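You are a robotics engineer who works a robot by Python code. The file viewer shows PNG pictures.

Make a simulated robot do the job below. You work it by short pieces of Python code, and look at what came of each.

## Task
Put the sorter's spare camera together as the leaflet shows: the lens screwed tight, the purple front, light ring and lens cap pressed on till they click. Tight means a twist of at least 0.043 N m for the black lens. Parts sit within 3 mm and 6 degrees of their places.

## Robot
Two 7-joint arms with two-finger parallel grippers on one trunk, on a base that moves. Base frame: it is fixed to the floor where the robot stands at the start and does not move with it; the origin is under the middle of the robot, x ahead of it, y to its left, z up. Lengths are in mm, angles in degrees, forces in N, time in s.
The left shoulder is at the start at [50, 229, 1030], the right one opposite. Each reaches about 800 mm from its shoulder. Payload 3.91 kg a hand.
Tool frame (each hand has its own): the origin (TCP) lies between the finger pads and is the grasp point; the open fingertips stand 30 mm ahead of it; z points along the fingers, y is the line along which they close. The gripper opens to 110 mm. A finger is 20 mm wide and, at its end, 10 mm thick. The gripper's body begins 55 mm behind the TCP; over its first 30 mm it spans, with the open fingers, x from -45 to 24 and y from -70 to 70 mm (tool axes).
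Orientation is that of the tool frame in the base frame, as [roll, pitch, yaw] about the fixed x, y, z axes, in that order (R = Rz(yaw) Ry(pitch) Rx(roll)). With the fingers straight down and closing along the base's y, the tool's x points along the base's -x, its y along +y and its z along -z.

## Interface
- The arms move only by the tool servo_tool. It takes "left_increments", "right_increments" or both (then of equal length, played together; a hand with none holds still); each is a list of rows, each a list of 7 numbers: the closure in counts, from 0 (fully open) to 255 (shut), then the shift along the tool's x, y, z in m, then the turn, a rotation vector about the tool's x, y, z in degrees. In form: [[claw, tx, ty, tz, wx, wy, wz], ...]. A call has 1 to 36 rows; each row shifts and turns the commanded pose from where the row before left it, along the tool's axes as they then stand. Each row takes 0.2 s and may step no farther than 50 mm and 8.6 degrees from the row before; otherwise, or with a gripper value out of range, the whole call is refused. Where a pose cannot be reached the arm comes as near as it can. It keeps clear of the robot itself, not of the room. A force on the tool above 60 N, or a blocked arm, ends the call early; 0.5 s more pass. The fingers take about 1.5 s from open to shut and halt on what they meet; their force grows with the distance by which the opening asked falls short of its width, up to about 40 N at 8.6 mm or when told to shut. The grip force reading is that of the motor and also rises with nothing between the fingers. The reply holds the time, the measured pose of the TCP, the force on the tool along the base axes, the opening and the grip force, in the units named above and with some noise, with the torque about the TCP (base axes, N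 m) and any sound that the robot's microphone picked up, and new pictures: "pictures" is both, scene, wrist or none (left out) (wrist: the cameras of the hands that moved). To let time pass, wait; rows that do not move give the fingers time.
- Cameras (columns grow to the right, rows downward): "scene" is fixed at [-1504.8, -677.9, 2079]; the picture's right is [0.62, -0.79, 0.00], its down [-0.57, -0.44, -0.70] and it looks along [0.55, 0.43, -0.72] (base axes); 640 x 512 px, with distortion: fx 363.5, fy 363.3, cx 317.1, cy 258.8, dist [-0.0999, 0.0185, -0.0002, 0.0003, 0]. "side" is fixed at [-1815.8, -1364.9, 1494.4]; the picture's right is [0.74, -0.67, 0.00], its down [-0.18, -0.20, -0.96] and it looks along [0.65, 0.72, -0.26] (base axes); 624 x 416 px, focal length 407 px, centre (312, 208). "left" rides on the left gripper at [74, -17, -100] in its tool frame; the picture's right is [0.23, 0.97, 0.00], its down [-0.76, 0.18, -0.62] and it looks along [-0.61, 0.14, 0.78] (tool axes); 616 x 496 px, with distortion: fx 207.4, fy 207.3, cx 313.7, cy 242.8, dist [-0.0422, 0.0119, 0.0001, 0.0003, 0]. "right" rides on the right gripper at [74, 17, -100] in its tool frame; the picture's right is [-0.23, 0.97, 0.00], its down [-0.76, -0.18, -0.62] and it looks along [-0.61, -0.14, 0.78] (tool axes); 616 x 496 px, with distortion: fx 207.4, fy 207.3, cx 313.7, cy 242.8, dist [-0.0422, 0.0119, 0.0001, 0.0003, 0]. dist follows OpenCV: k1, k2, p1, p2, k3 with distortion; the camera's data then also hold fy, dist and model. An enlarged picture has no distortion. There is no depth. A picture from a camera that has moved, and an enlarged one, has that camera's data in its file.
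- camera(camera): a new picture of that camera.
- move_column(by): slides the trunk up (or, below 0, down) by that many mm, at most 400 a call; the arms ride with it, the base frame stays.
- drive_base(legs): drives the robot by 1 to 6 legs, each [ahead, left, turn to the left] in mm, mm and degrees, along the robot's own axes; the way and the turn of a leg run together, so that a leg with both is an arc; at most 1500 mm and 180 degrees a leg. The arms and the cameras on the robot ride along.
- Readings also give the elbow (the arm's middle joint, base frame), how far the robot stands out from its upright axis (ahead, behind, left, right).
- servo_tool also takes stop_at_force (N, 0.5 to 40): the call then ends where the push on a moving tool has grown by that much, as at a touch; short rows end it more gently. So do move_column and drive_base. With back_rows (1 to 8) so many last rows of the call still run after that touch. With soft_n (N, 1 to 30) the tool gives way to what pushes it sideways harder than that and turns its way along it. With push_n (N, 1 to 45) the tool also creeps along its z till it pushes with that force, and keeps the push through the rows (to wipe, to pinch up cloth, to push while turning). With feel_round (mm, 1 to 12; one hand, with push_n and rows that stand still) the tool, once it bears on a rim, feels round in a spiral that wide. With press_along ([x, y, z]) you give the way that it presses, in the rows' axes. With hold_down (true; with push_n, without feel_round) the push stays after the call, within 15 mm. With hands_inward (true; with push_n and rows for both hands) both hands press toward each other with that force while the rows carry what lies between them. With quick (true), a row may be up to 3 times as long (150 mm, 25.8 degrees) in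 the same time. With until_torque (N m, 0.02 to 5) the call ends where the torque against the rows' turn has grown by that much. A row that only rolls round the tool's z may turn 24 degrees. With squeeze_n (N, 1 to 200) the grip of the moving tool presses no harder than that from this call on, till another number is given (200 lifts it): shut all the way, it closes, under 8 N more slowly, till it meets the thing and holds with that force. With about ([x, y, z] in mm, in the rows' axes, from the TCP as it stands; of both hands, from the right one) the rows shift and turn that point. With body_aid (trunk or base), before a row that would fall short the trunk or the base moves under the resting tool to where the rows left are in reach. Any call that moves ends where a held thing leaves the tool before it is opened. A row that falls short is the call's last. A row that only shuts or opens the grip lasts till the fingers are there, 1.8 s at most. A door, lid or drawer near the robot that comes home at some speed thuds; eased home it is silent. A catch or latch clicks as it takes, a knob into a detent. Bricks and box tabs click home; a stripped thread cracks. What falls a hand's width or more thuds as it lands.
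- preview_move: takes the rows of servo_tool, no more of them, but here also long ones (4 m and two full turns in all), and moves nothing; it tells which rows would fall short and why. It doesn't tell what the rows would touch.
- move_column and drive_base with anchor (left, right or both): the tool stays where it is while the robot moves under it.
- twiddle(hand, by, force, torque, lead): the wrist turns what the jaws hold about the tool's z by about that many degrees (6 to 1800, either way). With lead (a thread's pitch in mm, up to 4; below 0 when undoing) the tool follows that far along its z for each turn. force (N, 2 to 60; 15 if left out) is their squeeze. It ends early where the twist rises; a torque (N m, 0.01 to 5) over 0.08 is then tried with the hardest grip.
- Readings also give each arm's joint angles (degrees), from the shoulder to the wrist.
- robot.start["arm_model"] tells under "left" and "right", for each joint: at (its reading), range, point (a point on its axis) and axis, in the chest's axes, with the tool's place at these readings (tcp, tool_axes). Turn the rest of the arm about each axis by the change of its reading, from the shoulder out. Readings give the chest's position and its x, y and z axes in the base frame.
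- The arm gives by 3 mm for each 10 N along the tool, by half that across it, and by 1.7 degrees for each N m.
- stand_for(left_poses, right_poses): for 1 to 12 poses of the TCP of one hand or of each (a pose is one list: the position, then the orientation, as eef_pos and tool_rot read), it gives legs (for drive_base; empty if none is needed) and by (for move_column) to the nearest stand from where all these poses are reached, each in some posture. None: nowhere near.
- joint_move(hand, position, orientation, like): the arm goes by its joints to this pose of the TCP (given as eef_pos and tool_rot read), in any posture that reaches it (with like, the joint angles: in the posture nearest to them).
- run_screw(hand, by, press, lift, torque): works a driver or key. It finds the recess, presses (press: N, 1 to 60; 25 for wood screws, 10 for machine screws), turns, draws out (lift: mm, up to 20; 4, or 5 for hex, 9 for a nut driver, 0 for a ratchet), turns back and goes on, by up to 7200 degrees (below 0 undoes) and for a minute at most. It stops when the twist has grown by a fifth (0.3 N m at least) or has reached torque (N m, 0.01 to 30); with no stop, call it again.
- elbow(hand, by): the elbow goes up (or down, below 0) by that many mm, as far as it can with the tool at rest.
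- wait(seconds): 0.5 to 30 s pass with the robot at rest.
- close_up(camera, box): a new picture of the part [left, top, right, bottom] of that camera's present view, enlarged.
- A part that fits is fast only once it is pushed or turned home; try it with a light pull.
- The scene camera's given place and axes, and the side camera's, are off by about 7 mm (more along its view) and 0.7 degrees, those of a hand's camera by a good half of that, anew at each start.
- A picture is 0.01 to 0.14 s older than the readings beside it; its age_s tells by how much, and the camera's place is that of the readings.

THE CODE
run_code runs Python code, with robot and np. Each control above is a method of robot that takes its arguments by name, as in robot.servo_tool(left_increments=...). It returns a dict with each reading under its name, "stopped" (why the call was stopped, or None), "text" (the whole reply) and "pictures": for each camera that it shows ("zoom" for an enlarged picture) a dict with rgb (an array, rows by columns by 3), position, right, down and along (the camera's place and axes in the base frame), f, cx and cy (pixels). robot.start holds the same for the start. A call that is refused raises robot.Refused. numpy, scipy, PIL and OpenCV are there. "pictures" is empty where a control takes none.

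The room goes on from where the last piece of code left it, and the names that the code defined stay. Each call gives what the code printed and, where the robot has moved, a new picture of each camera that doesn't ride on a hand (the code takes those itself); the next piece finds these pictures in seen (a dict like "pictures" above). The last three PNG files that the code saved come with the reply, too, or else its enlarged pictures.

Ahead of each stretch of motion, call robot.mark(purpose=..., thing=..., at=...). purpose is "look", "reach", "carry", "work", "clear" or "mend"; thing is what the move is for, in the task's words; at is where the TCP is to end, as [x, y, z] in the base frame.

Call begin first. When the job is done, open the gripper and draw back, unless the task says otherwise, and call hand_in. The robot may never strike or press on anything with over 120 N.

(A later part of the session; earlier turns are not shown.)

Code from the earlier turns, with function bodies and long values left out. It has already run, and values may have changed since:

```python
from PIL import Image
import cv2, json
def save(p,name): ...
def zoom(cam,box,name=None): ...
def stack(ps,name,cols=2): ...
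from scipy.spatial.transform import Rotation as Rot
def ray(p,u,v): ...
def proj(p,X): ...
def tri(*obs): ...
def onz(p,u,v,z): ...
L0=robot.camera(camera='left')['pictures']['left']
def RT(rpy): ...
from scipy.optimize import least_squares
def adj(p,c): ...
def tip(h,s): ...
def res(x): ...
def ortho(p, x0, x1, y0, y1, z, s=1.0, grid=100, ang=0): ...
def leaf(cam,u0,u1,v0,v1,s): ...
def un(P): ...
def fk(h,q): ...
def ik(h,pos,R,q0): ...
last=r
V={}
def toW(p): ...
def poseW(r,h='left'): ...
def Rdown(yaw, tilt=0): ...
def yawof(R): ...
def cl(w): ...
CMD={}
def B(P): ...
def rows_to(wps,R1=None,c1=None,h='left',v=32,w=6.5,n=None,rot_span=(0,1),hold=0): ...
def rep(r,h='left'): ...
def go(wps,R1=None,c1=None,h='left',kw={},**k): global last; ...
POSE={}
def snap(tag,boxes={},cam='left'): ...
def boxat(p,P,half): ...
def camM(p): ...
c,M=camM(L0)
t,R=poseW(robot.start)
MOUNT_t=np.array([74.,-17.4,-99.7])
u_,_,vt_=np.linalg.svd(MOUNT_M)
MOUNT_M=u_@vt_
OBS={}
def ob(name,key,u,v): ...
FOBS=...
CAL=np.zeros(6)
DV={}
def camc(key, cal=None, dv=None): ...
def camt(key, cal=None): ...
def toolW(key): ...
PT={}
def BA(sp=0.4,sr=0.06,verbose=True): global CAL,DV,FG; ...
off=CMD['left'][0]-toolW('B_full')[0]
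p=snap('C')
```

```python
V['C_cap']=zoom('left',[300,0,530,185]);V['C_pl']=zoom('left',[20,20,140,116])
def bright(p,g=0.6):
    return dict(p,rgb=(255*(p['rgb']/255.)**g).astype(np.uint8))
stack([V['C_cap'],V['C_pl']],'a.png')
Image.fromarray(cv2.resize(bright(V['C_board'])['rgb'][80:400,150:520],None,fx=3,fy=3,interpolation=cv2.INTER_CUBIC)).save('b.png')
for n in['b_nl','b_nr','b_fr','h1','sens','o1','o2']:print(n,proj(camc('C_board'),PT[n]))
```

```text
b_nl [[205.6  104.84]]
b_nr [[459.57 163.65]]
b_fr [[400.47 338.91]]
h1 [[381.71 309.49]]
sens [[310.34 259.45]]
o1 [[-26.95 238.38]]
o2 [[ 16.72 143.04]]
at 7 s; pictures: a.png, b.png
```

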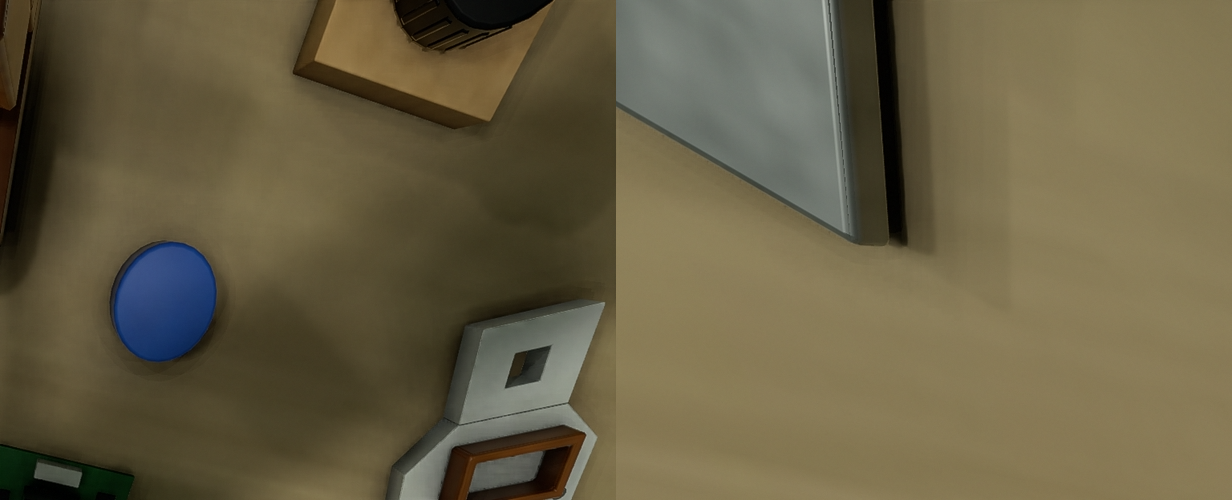

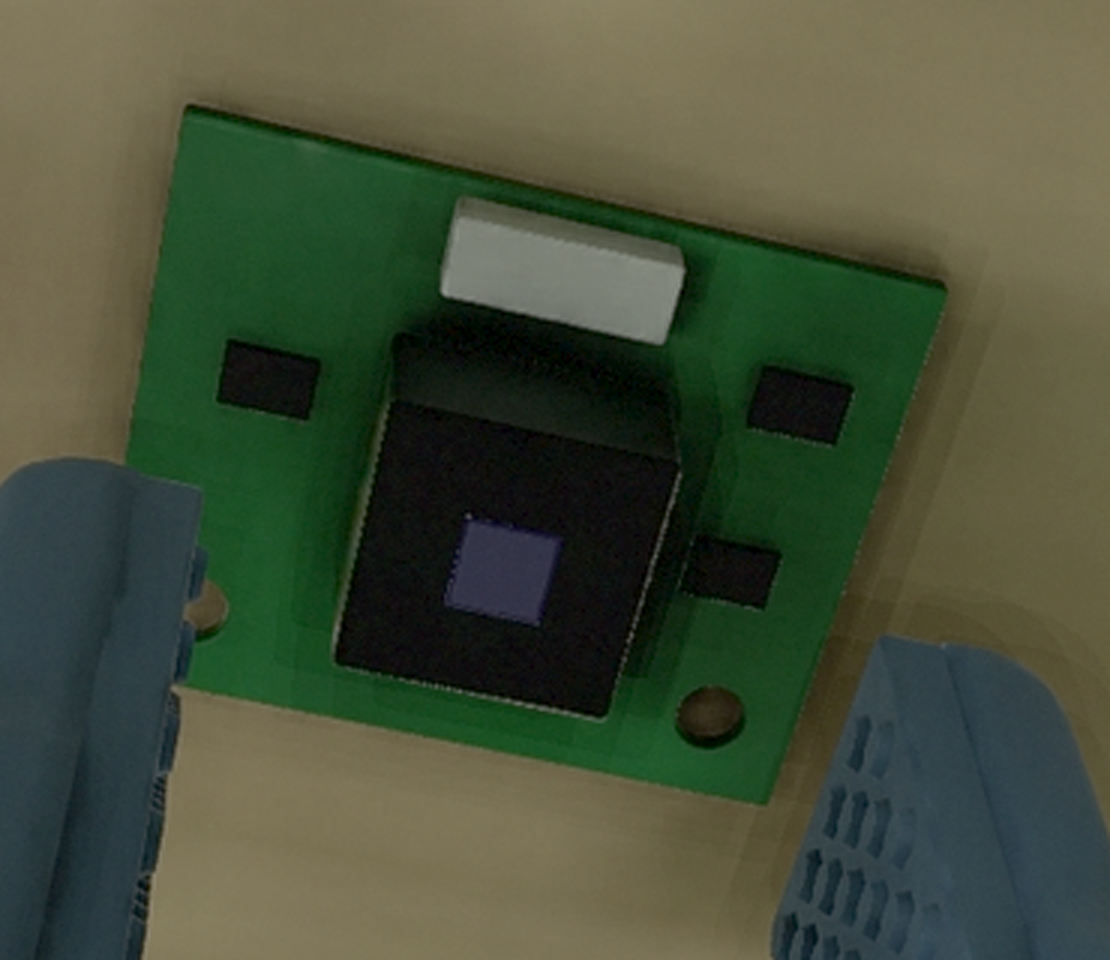

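```python
def c3(u,v): return (150+(u+.5)/3-.5,80+(v+.5)/3-.5)
for n,a in [('b_nl',(187,108)),('b_nr',(947,291)),('b_fr',(766,805)),('h1',(710,716)),('sens',(504,570))]: ob(n,'C_board',*c3(*a))
ob('o2','C_board',26,155);ob('cap','C_cap',165,302);ob('wb2','C_cap',490,121);ob('wh1','C_cap',604,303);ob('pl_fr','C_pl',851-616,238)
BA(sp=0.8)
def totool(key,P):
    q=camc(key);M=np.c_[q['right'],q['down'],q['along']];qt=camt(key);Mt=np.c_[qt['right'],qt['down'],qt['along']]
    return qt['position']+Mt@M.T@(P-q['position'])
for n in['b_nl','b_nr','b_fr','b_fl','h0','h1','sens']:print(n,totool('C_board',PT[n]))
q=camc('C_board');print(np.array([onz(q,*c3(*a),PT['sens'][2]) for a in[(391,402),(680,465),(606,716),(334,663)]]))
```

```text
CAL [-3.38 -1.18  1.17  0.04 -0.3   0.16] sd [0.78 0.56 1.22 0.2  0.24 0.18] FG [ 9.83  1.05 29.94] fres [-0.1  0.3 -0.1 -0.6 -0.1 -0.3 -0.2  0.4  0.1 -0.4 -0.1  0.2  0.3  0.5]
A [ 0.02 -0.22 -0.05 -0.02 -0.01 -0.01]
B [ 0.5   0.78  0.21  0.01 -0.01  0.03]
C [-0.53 -0.39 -0.15  0.01  0.01 -0.02]
b_nl [863.62 573.59 801.24] max res 0.4
b_nr [863.4  620.97 800.98] max res 1.0
b_fr [900.66 621.14 802.07] max res 0.4
b_fl [900.54 573.49 802.87] max res 0.4
h0 [895.75 579.49 801.24] max res 0.3
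h1 [895.   615.37 801.85] max res 0.4
sens [881.88 597.26 814.19] max res 0.4
o1 [888.29 539.6  821.38] max res 0.1
o2 [869.67 546.38 822.24] max res 0.3
pin0 [775.1  367.82 836.55] max res 0.1
pin1 [787.15 401.56 836.13] max res 0.7
pl_fr [836.77 433.37 806.73] max res 1.1
pl_fl [793.49 312.33 806.9 ] max res 0.1
tr_fr [799.24 407.43 833.44] max res 0.1
lens [753.2  642.67 835.61] max res 0.2
cap [817.73 610.52 811.71] max res 1.0
wb1 [733.35 661.91 812.67] max res 0.3
wb2 [772.54 664.25 810.18] max res 0.7
wh1 [792.58 717.43 807.41] max res 0.3
ptube [825.79 987.31 830.91] max res 0.3
p_c [865.38 994.47 819.46] max res 0.8
p_b [839.83 952.16 817.6 ] max res 1.4
b_nl [ 16.99 -23.    64.73]
b_nr [16.72 24.38 65.07]
b_fr [-20.54  24.17  64.  ]
b_fl [-19.93 -23.48  63.12]
h0 [-15.2  -17.43  64.76]
h1 [-14.82  18.46  64.2 ]
sens [-1.52  0.5  51.84]
[[873.04 588.31 814.19]
 [872.83 605.8  814.19]
 [890.08 606.04 814.19]
 [890.45 588.59 814.19]]
at 7 s; pictures: none, as the robot has not moved
```

```python
def rel(d,h='left'):
    t,R,_=CMD[h];return t+R@np.array(d,float)
def grip(c,n=1,h='left',**kw):
    global last
    r=robot.servo_tool(**{h+'_increments':[[float(c),0,0,0,0,0,0]]*n},**kw);last=r;CMD[h][2]=float(c);rep(r,h);return r
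go([rel([0,0.5,30.0])],Rdown(1.0),cl(28),v=12)
grip(255,1,squeeze_n=20)
p=snap('D');print(toolW('D_full')[0])
V['D_board']=zoom('left',boxat(p,[880,598,806],75));Image.fromarray(cv2.resize(bright(V['D_board'])['rgb'],None,fx=2,fy=2,interpolation=cv2.INTER_CUBIC)).save('a.png')
```

```text
t=8.2 left pos [880.91 597.11 837.6 ] yaw 1.10 lean [0. 0.] F [-0.89 -0.95  0.2 ] T [ 0.02 -0.01  0.02] w 28.5 gf 0.0 stop None
    ["left joints allow a turn about the tool's z of: [30.0, -320.0]"]
t=9.2 left pos [880.91 597.11 837.4 ] yaw 1.10 lean [0. 0.] F [-0.42 -0.15  0.2 ] T [-0.01 -0.    0.  ] w 17.0 gf 19.2 stop None
    ["left joints allow a turn about the tool's z of: [30.0, -320.0]"]
[879.51 596.58 837.05]
at 9 s; pictures: scene, side, a.png
```

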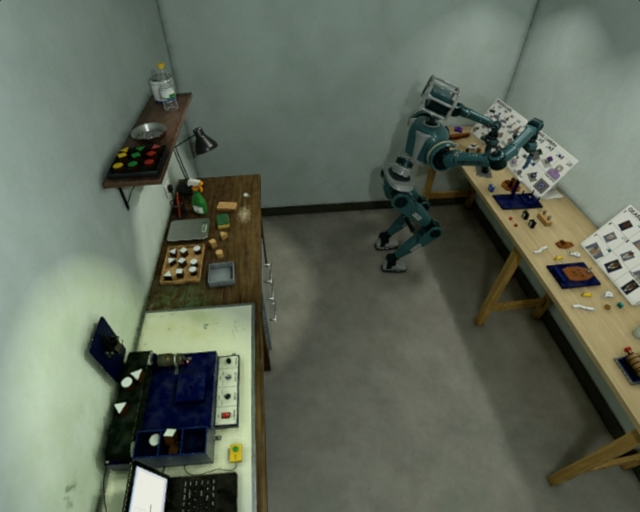

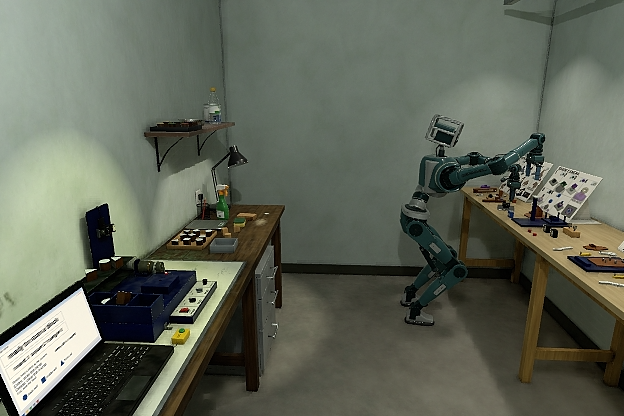

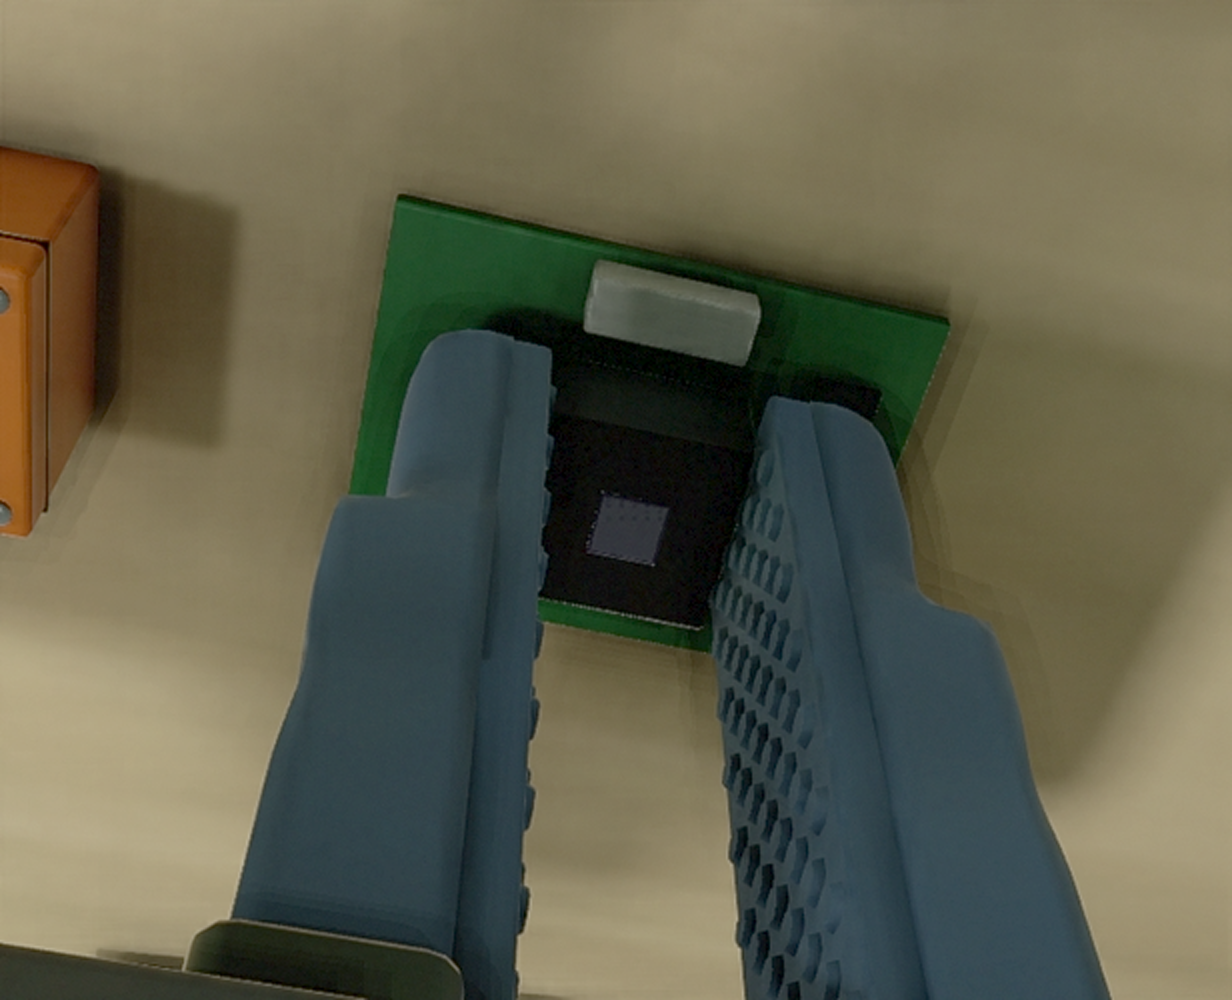

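```python
V['D_or']=zoom('left',[195,150,315,246]);V['D_cap']=zoom('left',[310,0,490,145]);stack([V['D_or'],V['D_cap']],'a.png')
def h2(u,v):return((u+.5)/2-.5,(v+.5)/2-.5)
q=camt('D_board')
for z in(34,35,36):
    a=onz(q,*h2(398,198),z);b=onz(q,*h2(950,324),z);s=onz(q,*h2(628,528),z-12.5);print(z,a,b,np.linalg.norm(a-b),s,np.degrees(np.arctan2(b[0]-a[0],b[1]-a[1])))
print(last['text'])
```

```text
34 [ 17.98 -23.83  34.  ] [17.75 23.02 34.  ] 46.84217623845389 [-0.35 -0.61 21.5 ] -0.29088355590706716
35 [ 17.59 -23.86  35.  ] [17.35 23.33 35.  ] 47.19561290872535 [-0.94 -0.46 22.5 ] -0.2908835559070697
36 [ 17.19 -23.9   36.  ] [16.95 23.64 36.  ] 47.54904957899678 [-1.53 -0.31 23.5 ] -0.2908835559070724
time: 9.2
left_eef_pos: [1038.3, -233.4, 837.4]
left_tool_rot: [180.0, 0.0, 134.3]
left_ft_force: [-0.4, 0.2, 0.2]
left_mean force: [-0.11, -0.13, 0.09]
left_wrist_torque: [-0.01, 0.01, 0.0]
left_gripper_width: 17.0
left_grasp_force: 19.2
left_joint angles: [97.5, 27.6, -103.9, 71.3, -80.4, 82.4, -136.3]
left_elbow: [1015.6, 66.5, 1066.0]
right_eef_pos: [610.3, -497.9, 1083.5]
right_tool_rot: [179.9, 0.0, 133.0]
right_ft_force: [1.2, -0.3, -0.4]
right_mean force: [0.2, 0.07, -0.08]
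right_wrist_torque: [-0.02, -0.01, 0.01]
right_gripper_width: 109.9
right_grasp_force: 0.0
right_joint angles: [121.7, 50.4, -92.3, 80.2, -72.9, 114.9, -146.8]
right_elbow: [352.8, -415.7, 1142.7]
left joints allow a turn about the tool's z of: [30.0, -320.0]
trunk travel left (down, up): [-250.0, 253.0]
robot x, y, heading: [529.8, 64.7, -47.5]
stands out: [614.0, 295.0, 425.0, 517.0]
chest position: [527.7, 64.3, 1032.4]
chest axes: [[0.6812, -0.7321, 0.0], [0.7321, 0.6812, 0.0], [0.0, 0.0, 1.0]]
at 9 s; pictures: a.png
```

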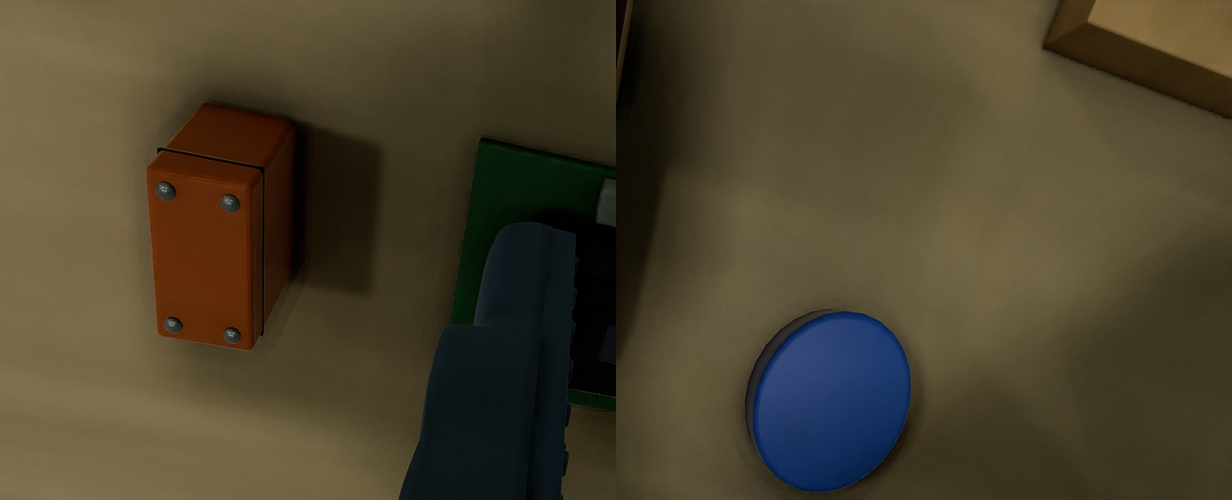

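```python
ob('o1','D_or',173,325);ob('o2','D_or',231,202);ob('cap','D_cap',833-616,401)
ob('o3','D_or',232,335);ob('o3','C_board',26,258);ob('o3','B_board',73,259);ob('o3','A_board',693-616,417)
BA(sp=1.2,verbose=False)
for t in 'ABCD':
    print(t,'DV',DV[t],'reading-cam',poseW(POSE[t])[0]-toolW(t+'_full')[0])
for n in ['pin0','pin1','tr_fr','pl_fr','b_nl','b_nr','sens','cap','lens']:print(n,PT[n])
```

```text
CAL [-3.72 -1.24  1.02  0.03 -0.15  0.15] sd [0.8  0.6  1.22 0.2  0.25 0.19] FG [ 9.82  1.05 29.95] fres [-0.1  0.2 -0.2 -0.6 -0.2 -0.3 -0.2  0.4  0.1 -0.4 -0.   0.2  0.3  0.5]
A DV [ 0.18 -0.21 -0.04 -0.01 -0.01 -0.  ] reading-cam [-0.08 -0.02  1.79]
B DV [0.14 0.8  0.25 0.01 0.   0.03] reading-cam [-0.03  0.08  1.39]
C DV [-1.3  -0.41  0.03  0.01  0.01 -0.02] reading-cam [-0.35 -1.38  0.91]
D DV [ 0.65 -0.07 -0.24  0.   -0.   -0.01] reading-cam [1.4  0.54 0.35]
pin0 [774.49 368.15 837.08]
pin1 [786.51 401.82 836.63]
tr_fr [798.57 407.69 833.91]
pl_fr [835.94 433.63 807.25]
b_nl [862.69 573.59 801.69]
b_nr [862.49 620.92 801.36]
sens [880.97 597.23 814.53]
cap [816.8  610.36 812.43]
lens [752.55 642.55 836.2 ]
at 9 s; pictures: none, as the robot has not moved
```

```python
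robot.mark(purpose='carry',thing='green camera board',at=B([766.6,390,868]))
t=CMD['left'][0]
go([t+[0,0,30],[868,570,905],[825,500,925],[792,452,920]],Rdown(-19.4),rot_span=(0.15,1))
p=snap('E');save(p,'a.png')
V['E_base']=zoom('left',boxat(p,[770,390,830],75));V['E_board']=zoom('left',[255,160,380,260]);V['E_plate']=zoom('left',boxat(p,[765,390,810],130))
stack([bright(V['E_base']),bright(V['E_board']),V['E_plate']],'b.png')
```

```text
t=11.7 left pos [790.38 452.07 920.  ] yaw -19.40 lean [ 0. -0.] F [ 0.29 -0.13 -0.6 ] T [0.04 0.01 0.  ] w 17.0 gf 18.7 stop None
    ["left joints allow a turn about the tool's z of: [40.0, -330.0]"]
at 12 s; pictures: scene, side, a.png, b.png
```

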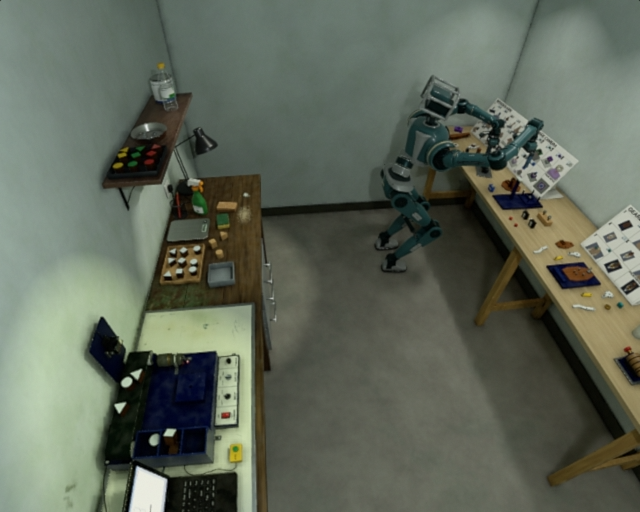

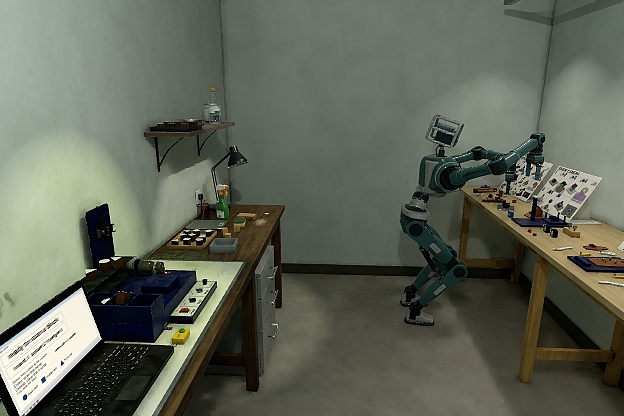

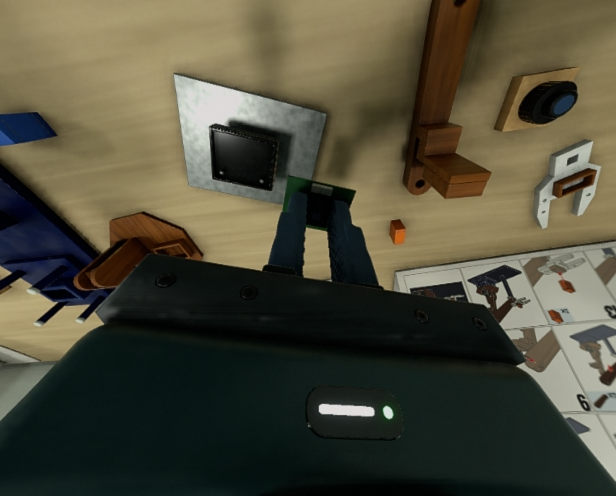

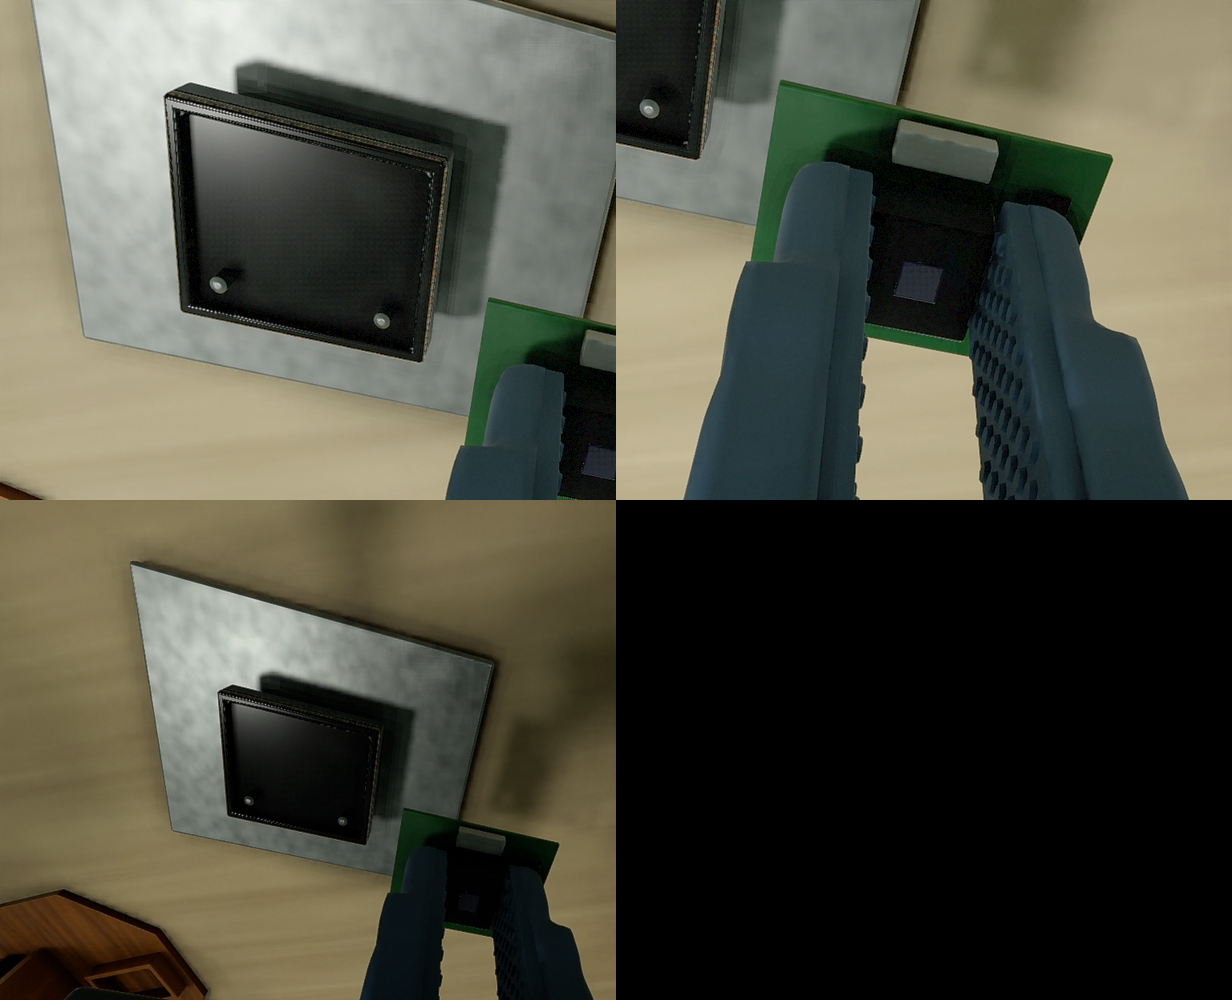

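```python
ob('pin0','E_base',218,285);ob('pin1','E_base',381,321);ob('pl_fl','E_base',85,337);ob('tr_fr','E_base',419,361)
ob('pl_nl','E_plate',131,62);ob('pl_nr','E_plate',493,164);ob('pl_nl','A_base',174,26);ob('pl_nr','A_base',520,260)
ob('tr_fl','E_base',181,310);ob('tr_fl','A_base',188,314);ob('tr_fl','B_base',737-616,74)
V['E_or']=zoom('left',[350,185,453,268]);V['E_lens']=zoom('left',[490,55,600,143]);V['E_tray']=zoom('left',[192,115,295,198])
stack([V['E_or'],V['E_lens']],'a.png')
BA(sp=0.9,verbose=False)
for n in ['pin0','pin1','tr_fr','tr_fl','pl_fr','pl_fl','pl_nl','pl_nr']:print(n,PT[n])
print(DV['E'],poseW(POSE['E'])[0]-toolW('E_full')[0])
def top(key,c,yaw,z,half=40,s=12,g=0.55,q=None,ticks=5):
    # top view about c; picture's up = +X' (far), left = +Y'
    q=camc(key) if q is None else q
    a=np.radians(yaw);ex_=np.array([np.cos(a),np.sin(a),0]);ey_=np.array([-np.sin(a),np.cos(a),0])
    w=np.arange(half,-half,-1/s);X,Y=np.meshgrid(w,w,indexing='ij')
    P=np.array([c[0],c[1],z])+X.reshape(-1,1)*ex_+Y.reshape(-1,1)*ey_
    uv=proj(q,P).astype(np.float32)
    im=cv2.remap(bright(q,g)['rgb'],uv[:,0].reshape(X.shape),uv[:,1].reshape(X.shape),cv2.INTER_CUBIC)
    for k in np.arange(-(half//ticks)*ticks,half,ticks):
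        i=int(round((half-k)*s))
        cv2.line(im,(0,i),(12,i),(255,255,0),1);cv2.line(im,(i,0),(i,12),(255,255,0),1)
        cv2.putText(im,'%d'%k,(14,i+4),0,.4,(255,255,0),1);cv2.putText(im,'%d'%k,(i-8,24),0,.4,(255,255,0),1)
    cv2.drawMarker(im,(int(half*s),int(half*s)),(255,0,0),cv2.MARKER_CROSS,16,1)
    return im
Image.fromarray(top('E_tray',[766.6,390],-19.65,PT['tr_fr'][2],s=14,half=35)).save('b.png')
```

```text
CAL [-3.54 -1.23  0.87  0.05 -0.19  0.13] sd [0.75 0.55 1.21 0.19 0.21 0.17] FG [ 9.83  1.11 29.95] fres [ 0.   0.2 -0.1 -0.7 -0.2 -0.3 -0.3  0.4  0.2 -0.4 -0.   0.2  0.2  0.5]
pin0 [774.53 367.67 837.03]
pin1 [786.63 401.23 836.51]
tr_fr [798.75 406.67 833.  ]
tr_fl [780.18 355.64 834.16]
pl_fr [836.05 433.19 807.2 ]
pl_fl [792.96 312.41 807.68]
pl_nl [700.67 345.35 807.52]
pl_nr [743.57 465.42 807.43]
[-0.    1.27  0.02  0.01  0.    0.01] [-1.09  2.14  0.4 ]
at 12 s; pictures: a.png, b.png
```

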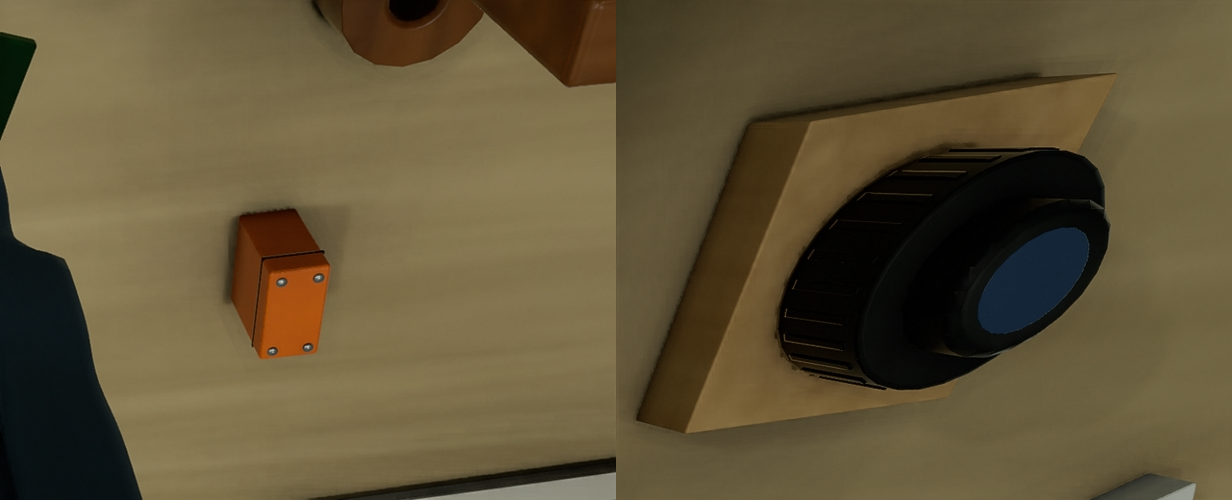

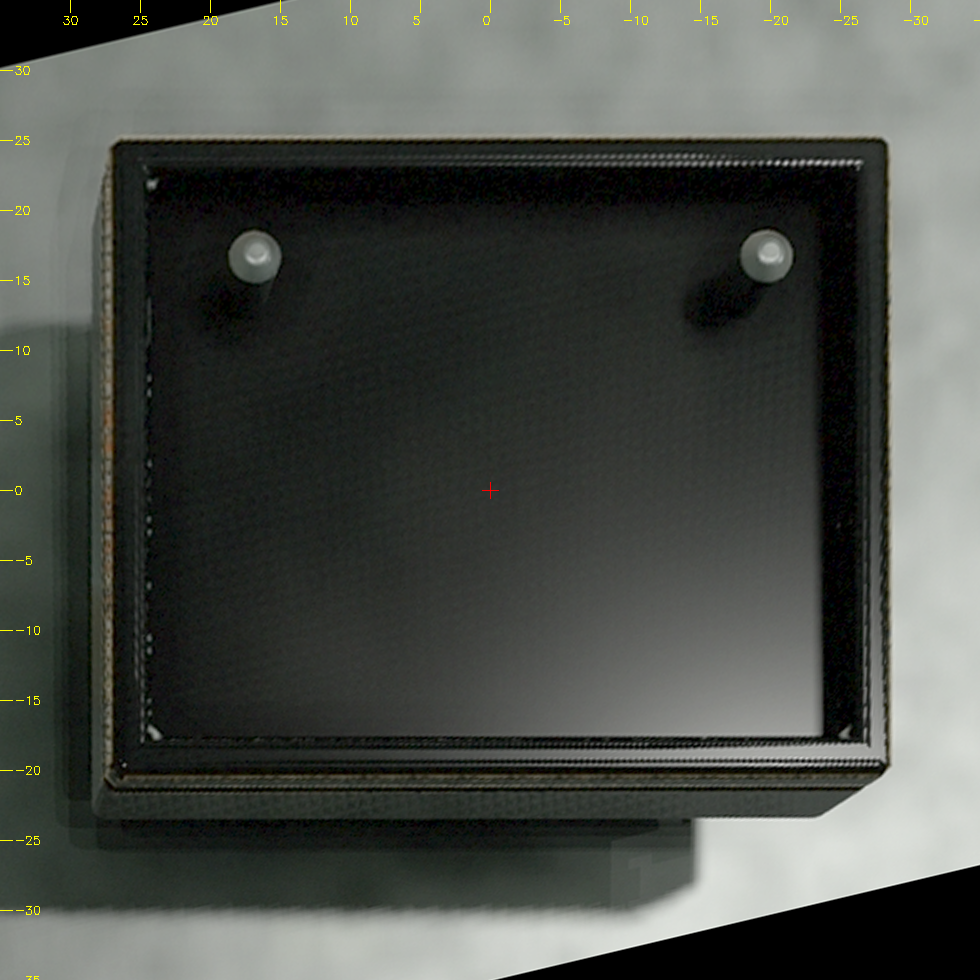

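```python
q=camt('E_board')
a=onz(q,781-616,84,35.3);b=onz(q,1113-616,158,35.3);print('board near edge',a,b,np.linalg.norm(a-b))
ey_=(b-a)/np.linalg.norm(b-a);ex_=np.array([ey_[1],-ey_[0],0]);hm=(a+b)/2-32.1*ex_
p0=totool('E_base',PT['pin0']);p1=totool('E_base',PT['pin1']);print('holes mid',hm,'pins',p0,p1)
dy=np.degrees(np.arctan2(p1[0]-p0[0],p1[1]-p0[1])-np.arctan2(ey_[0],ey_[1]));print('dyaw',dy)
d=(p0+p1)/2-hm;print(d)
tgt=rel([d[0],d[1],d[2]-1.6-7]);print(tgt)
go([rel([d[0]*.6,d[1]*.75,d[2]*.35]),tgt],Rdown(yawof(CMD['left'][1])+dy),v=20)
p=snap('F');V['F_tray']=zoom('left',[255,135,385,240]);V['F_plate']=zoom('left',[170,60,470,300])
Image.fromarray(cv2.resize(bright(V['F_tray'])['rgb'],None,fx=2,fy=2,interpolation=cv2.INTER_CUBIC)).save('a.png');save(V['F_plate'],'b.png')
```

```text
board near edge [ 17.26 -23.74  35.3 ] [17.29 23.56 35.3 ] 47.29313668056251
holes mid [-14.83  -0.07  35.3 ] pins [-11.47 -84.47  82.58] [-11.78 -48.8   83.12]
dyaw -0.5386196826623908
[  3.2  -66.56  47.55]
[766.87 390.28 881.05]
t=13.4 left pos [767.04 389.08 881.1 ] yaw -19.70 lean [ 0.06 -0.13] F [-0.38  0.77  0.  ] T [ 0.01 -0.02  0.01] w 17.0 gf 18.6 stop None
    ["left joints allow a turn about the tool's z of: [40.0, -320.0]"]
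at 13 s; pictures: scene, side, a.png, b.png
```

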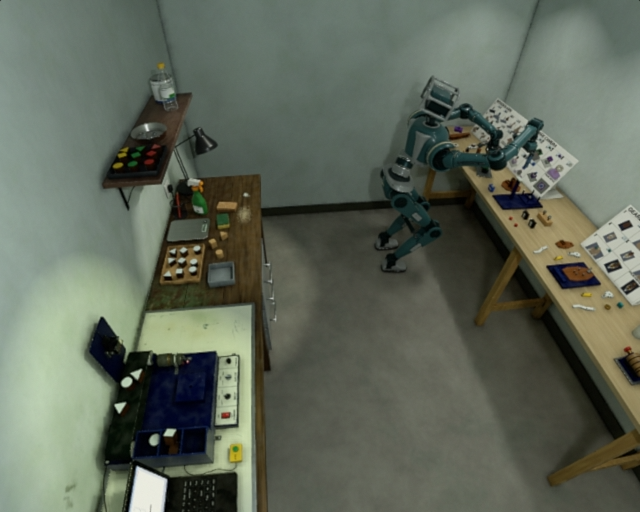

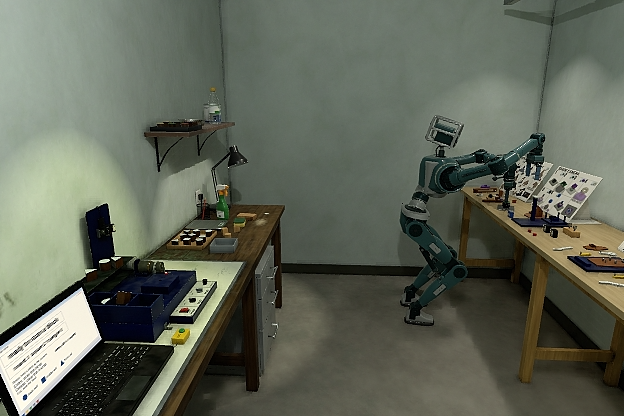

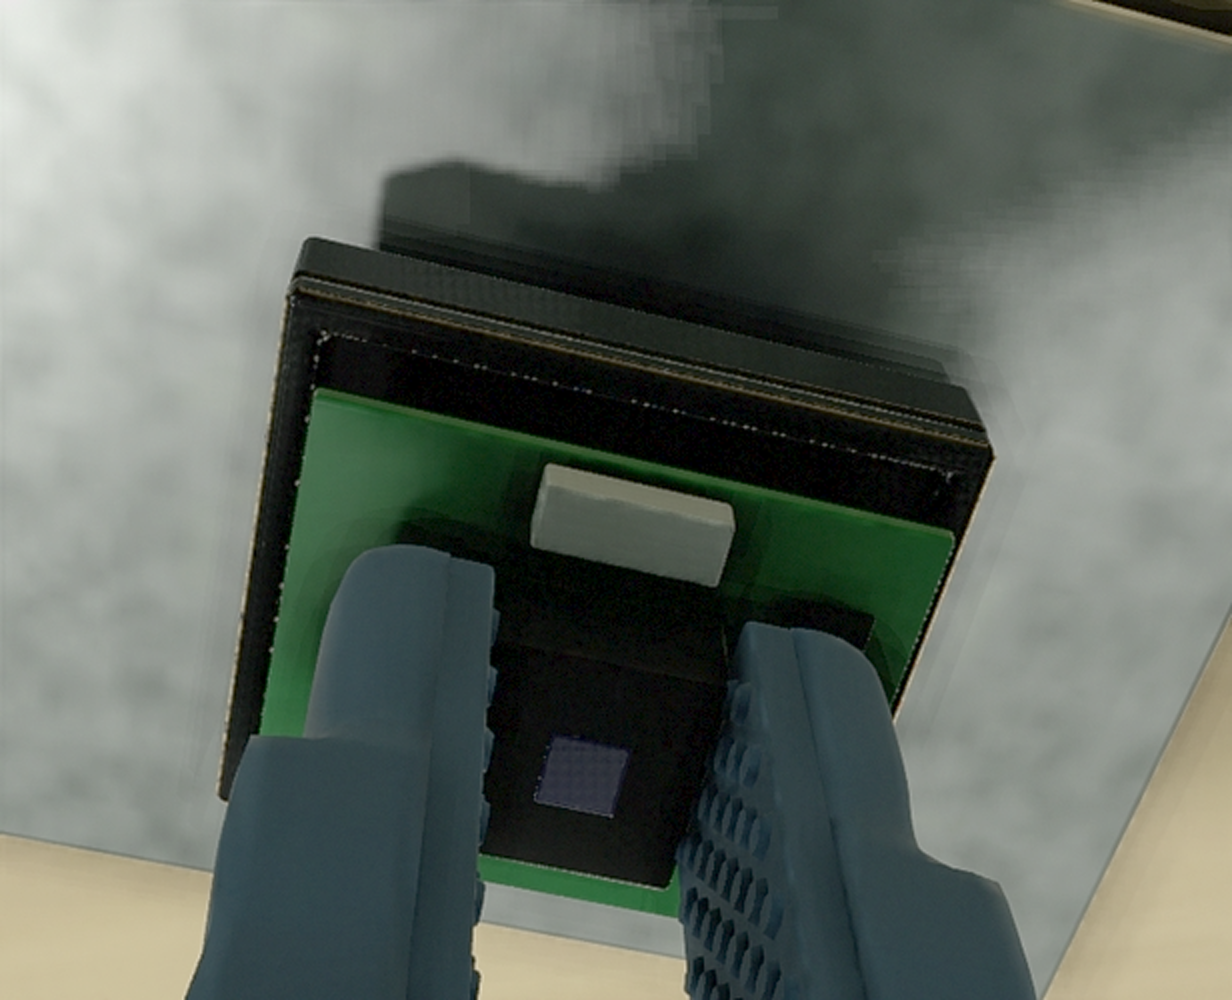

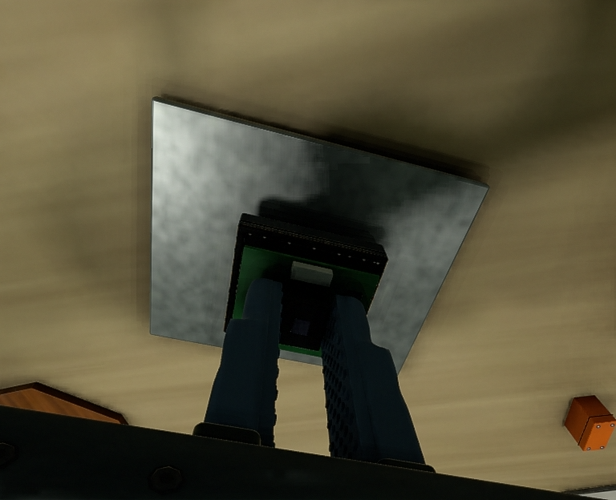

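```python
ob('pl_nl','F_plate',153,98);ob('pl_nr','F_plate',489,187);ob('pl_fl','F_plate',150,333)
ob('tr_fl','F_tray',*h2(220,797))
ob('o1','E_or',272,351);ob('o3','E_or',308,348);ob('o2','E_or',319,278);ob('lens','E_lens',1033-616,280);ob('wb1','E_lens',1116-616,73)
ob('tr_nr','F_tray',*h2(994,458));ob('tr_nl','F_tray',*h2(288,293));ob('tr_nl','E_base',165,98);ob('tr_nr','E_base',447,170)
BA(sp=0.9,verbose=False)
for n in ['pin0','pin1','tr_fr','tr_fl','tr_nl','tr_nr']:print(n,PT[n],totool('F_tray',PT[n]))
def ttop(key,z,c=(0,0),half=35,s=14,g=0.55,ticks=5):
    # tool-frame top view; picture's up = tool -x, left = tool +y
    q=camt(key);F=np.diag([-1.,1,-1]);q2=dict(q)
    for k in('position','right','down','along'):q2[k]=F@q[k]
    return top(None,[-c[0],c[1]],0,-z,half,s,g,q=q2,ticks=ticks)
zr=np.mean([totool('F_tray',PT[n])[2] for n in['tr_fr','tr_fl','tr_nl','tr_nr']]);print(zr)
Image.fromarray(np.hstack([ttop('F_tray',zr,s=12),ttop('F_tray',35.3,s=12)])).save('a.png')
```

```text
CAL [-3.49 -1.38  0.86  0.01 -0.2   0.09] sd [0.73 0.53 1.2  0.18 0.2  0.16] FG [ 9.83  1.12 29.95] fres [ 0.   0.2 -0.1 -0.7 -0.3 -0.2 -0.3  0.4  0.2 -0.3  0.   0.2  0.2  0.5]
pin0 [774.82 367.33 836.31] [-14.55 -17.65  42.56]
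pin1 [786.91 401.02 835.91] [-14.67  18.14  43.04]
tr_fr [799.04 406.48 832.44] [-24.26  27.34  46.56]
tr_fl [780.49 355.21 833.34] [-23.95 -27.18  45.53]
tr_nl [739.   369.51 832.1 ] [ 19.94 -27.59  46.65]
tr_nr [758.42 421.95 830.54] [19.2  28.31 48.34]
46.770079537468796
at 13 s; pictures: a.png
```

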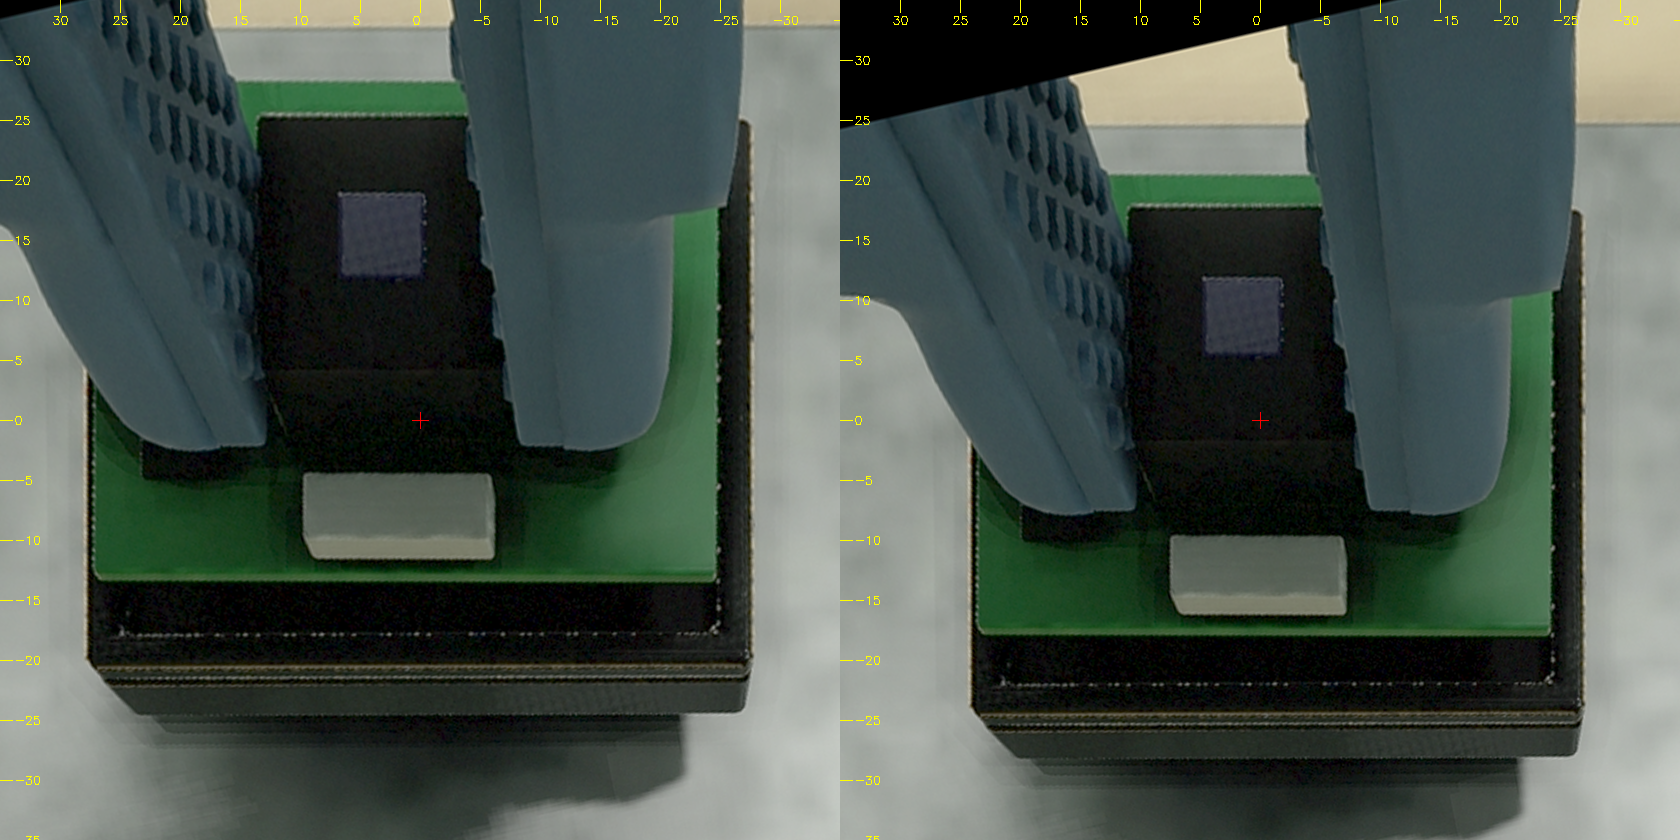

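```python
go([rel([-0.3,0.3,3]),rel([-0.3,0.3,19])],n=12,kw=dict(stop_at_force=3))
print(last['text'][:300])
p=snap('G');V['G_tray']=zoom('left',[255,145,385,250])
Image.fromarray(cv2.resize(bright(V['G_tray'])['rgb'],None,fx=2,fy=2,interpolation=cv2.INTER_CUBIC)).save('a.png')
```

```text
t=15.3 left pos [766.41 388.71 873.9 ] yaw -19.60 lean [ 0.15 -0.16] F [ 0.5 -0.2  0.5] T [0.01 0.02 0.03] w 17.0 gf 18.8 stop stopped in row 7 (left hand): the force on the tool changed by as much as was asked; the commanded pose now lies on the row's line, as far along as the tool got
    ["left joints allow a turn about the tool's z of: [40.0, -320.0]", "stopped in row 7 (left hand): the force on the tool changed by as much as was asked; the commanded pose now lies on the row's line, as far along as the tool got"]
time: 15.3
left_eef_pos: [808.0, -292.6, 873.9]
left_tool_rot: [179.8, 0.1, 113.6]
left_ft_force: [0.2, -0.5, 0.5]
left_wrist_torque: [0.02, 0.01, 0.03]
left_gripper_width: 17.0
left_grasp_force: 18.8
left_joint angles: [102.9, 6.3, -100.0, 82.7, -76.3, 83.4, -125.0]
left_elbow: [947.7, -28.4, 1094.
at 15 s; pictures: scene, side, a.png
```

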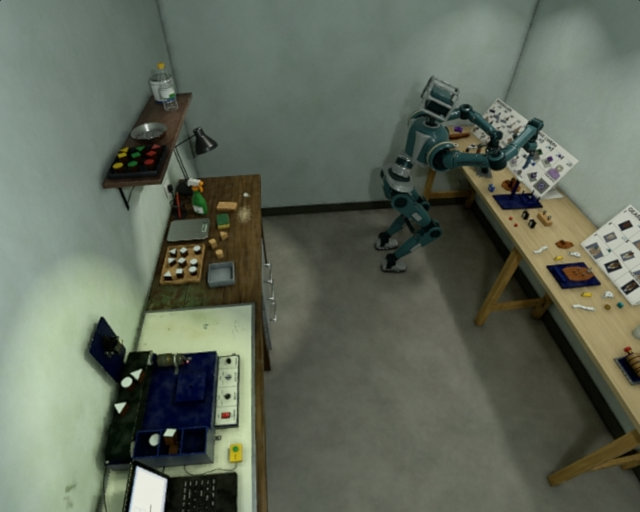

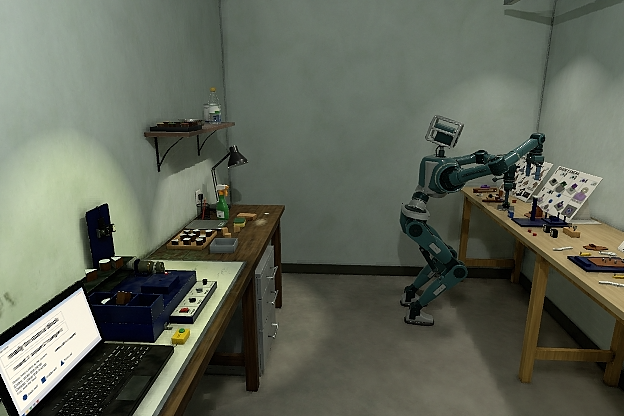

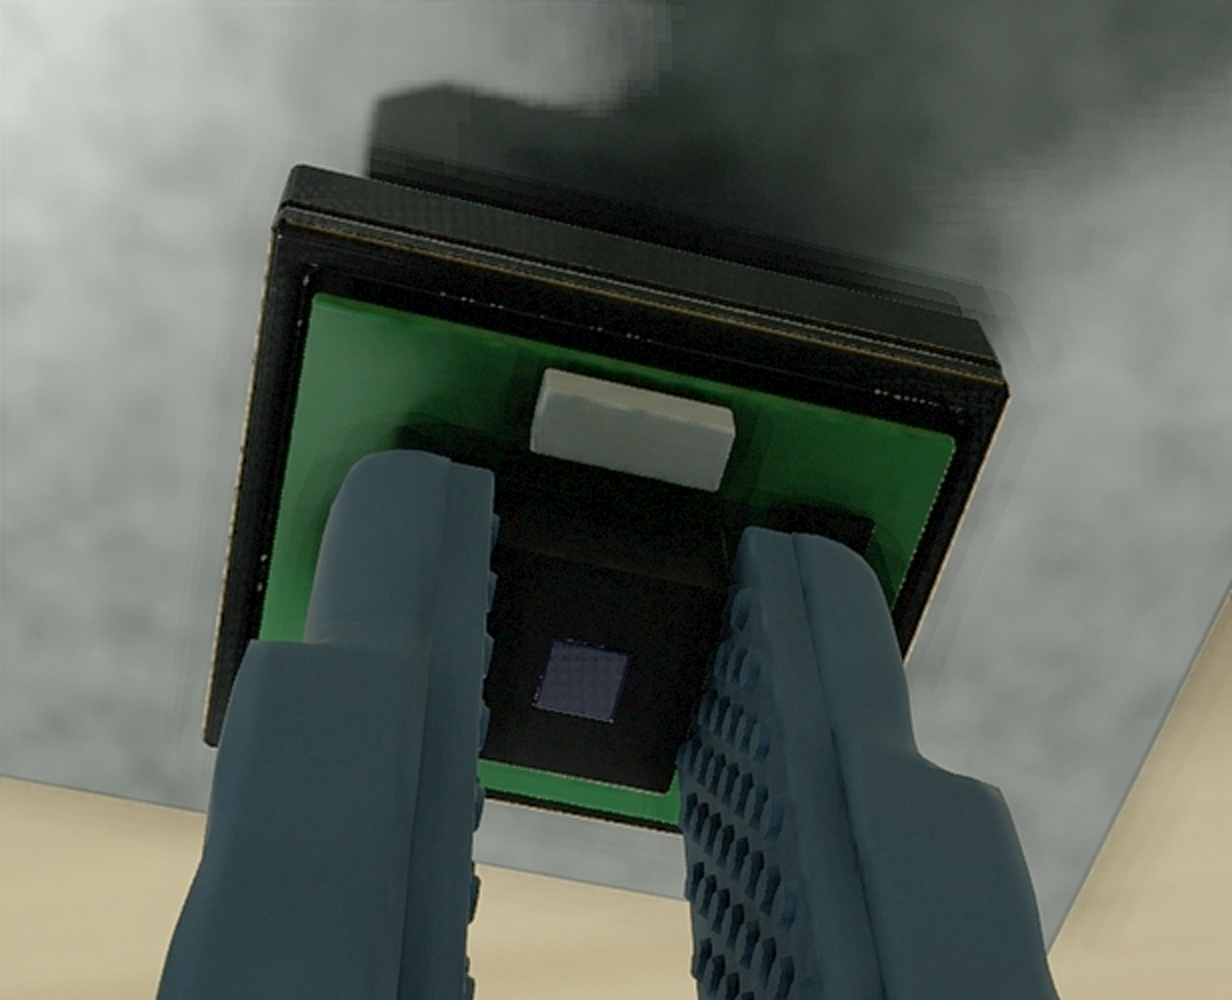

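```python
ob('tr_nr','G_tray',*h2(1011,395));ob('tr_nl','G_tray',*h2(273,228));ob('tr_fl','G_tray',*h2(204,742))
V['G_plate']=zoom('left',[150,50,480,315]);save(V['G_plate'],'b.png')
q=camt('G_tray');print('board',onz(q,*h2(315,298),35.3),onz(q,*h2(955,438),35.3))
for z in(38.5,39.5,40.5):
    a=[onz(q,*h2(*k),z) for k in[(273,228),(1011,395),(204,742)]];print(z,a)
q=camt('F_tray');print('F',[onz(q,*h2(*k),46.8) for k in[(288,293),(994,458),(220,797)]],onz(q,*h2(316,394),35.3),onz(q,*h2(954,534),35.3))
Image.fromarray(np.hstack([ttop('G_tray',39.6,s=12),ttop('G_tray',35.3,s=12)])).save('a.png')
```

```text
board [ 17.45 -24.04  35.3 ] [17.7 23.4 35.3]
38.5 [array([ 20.47, -27.79,  38.5 ]), array([20.59, 27.26, 38.5 ]), array([-23.56, -27.59,  38.5 ])]
39.5 [array([ 20.11, -27.86,  39.5 ]), array([20.23, 27.6 , 39.5 ]), array([-24.25, -27.65,  39.5 ])]
40.5 [array([ 19.74, -27.92,  40.5 ]), array([19.86, 27.93, 40.5 ]), array([-24.93, -27.72,  40.5 ])]
F [array([ 19.92, -27.59,  46.8 ]), array([19.77, 27.82, 46.8 ]), array([-24.77, -27.27,  46.8 ])] [ 17.42 -23.99  35.3 ] [17.64 23.38 35.3 ]
at 15 s; pictures: b.png, a.png
```

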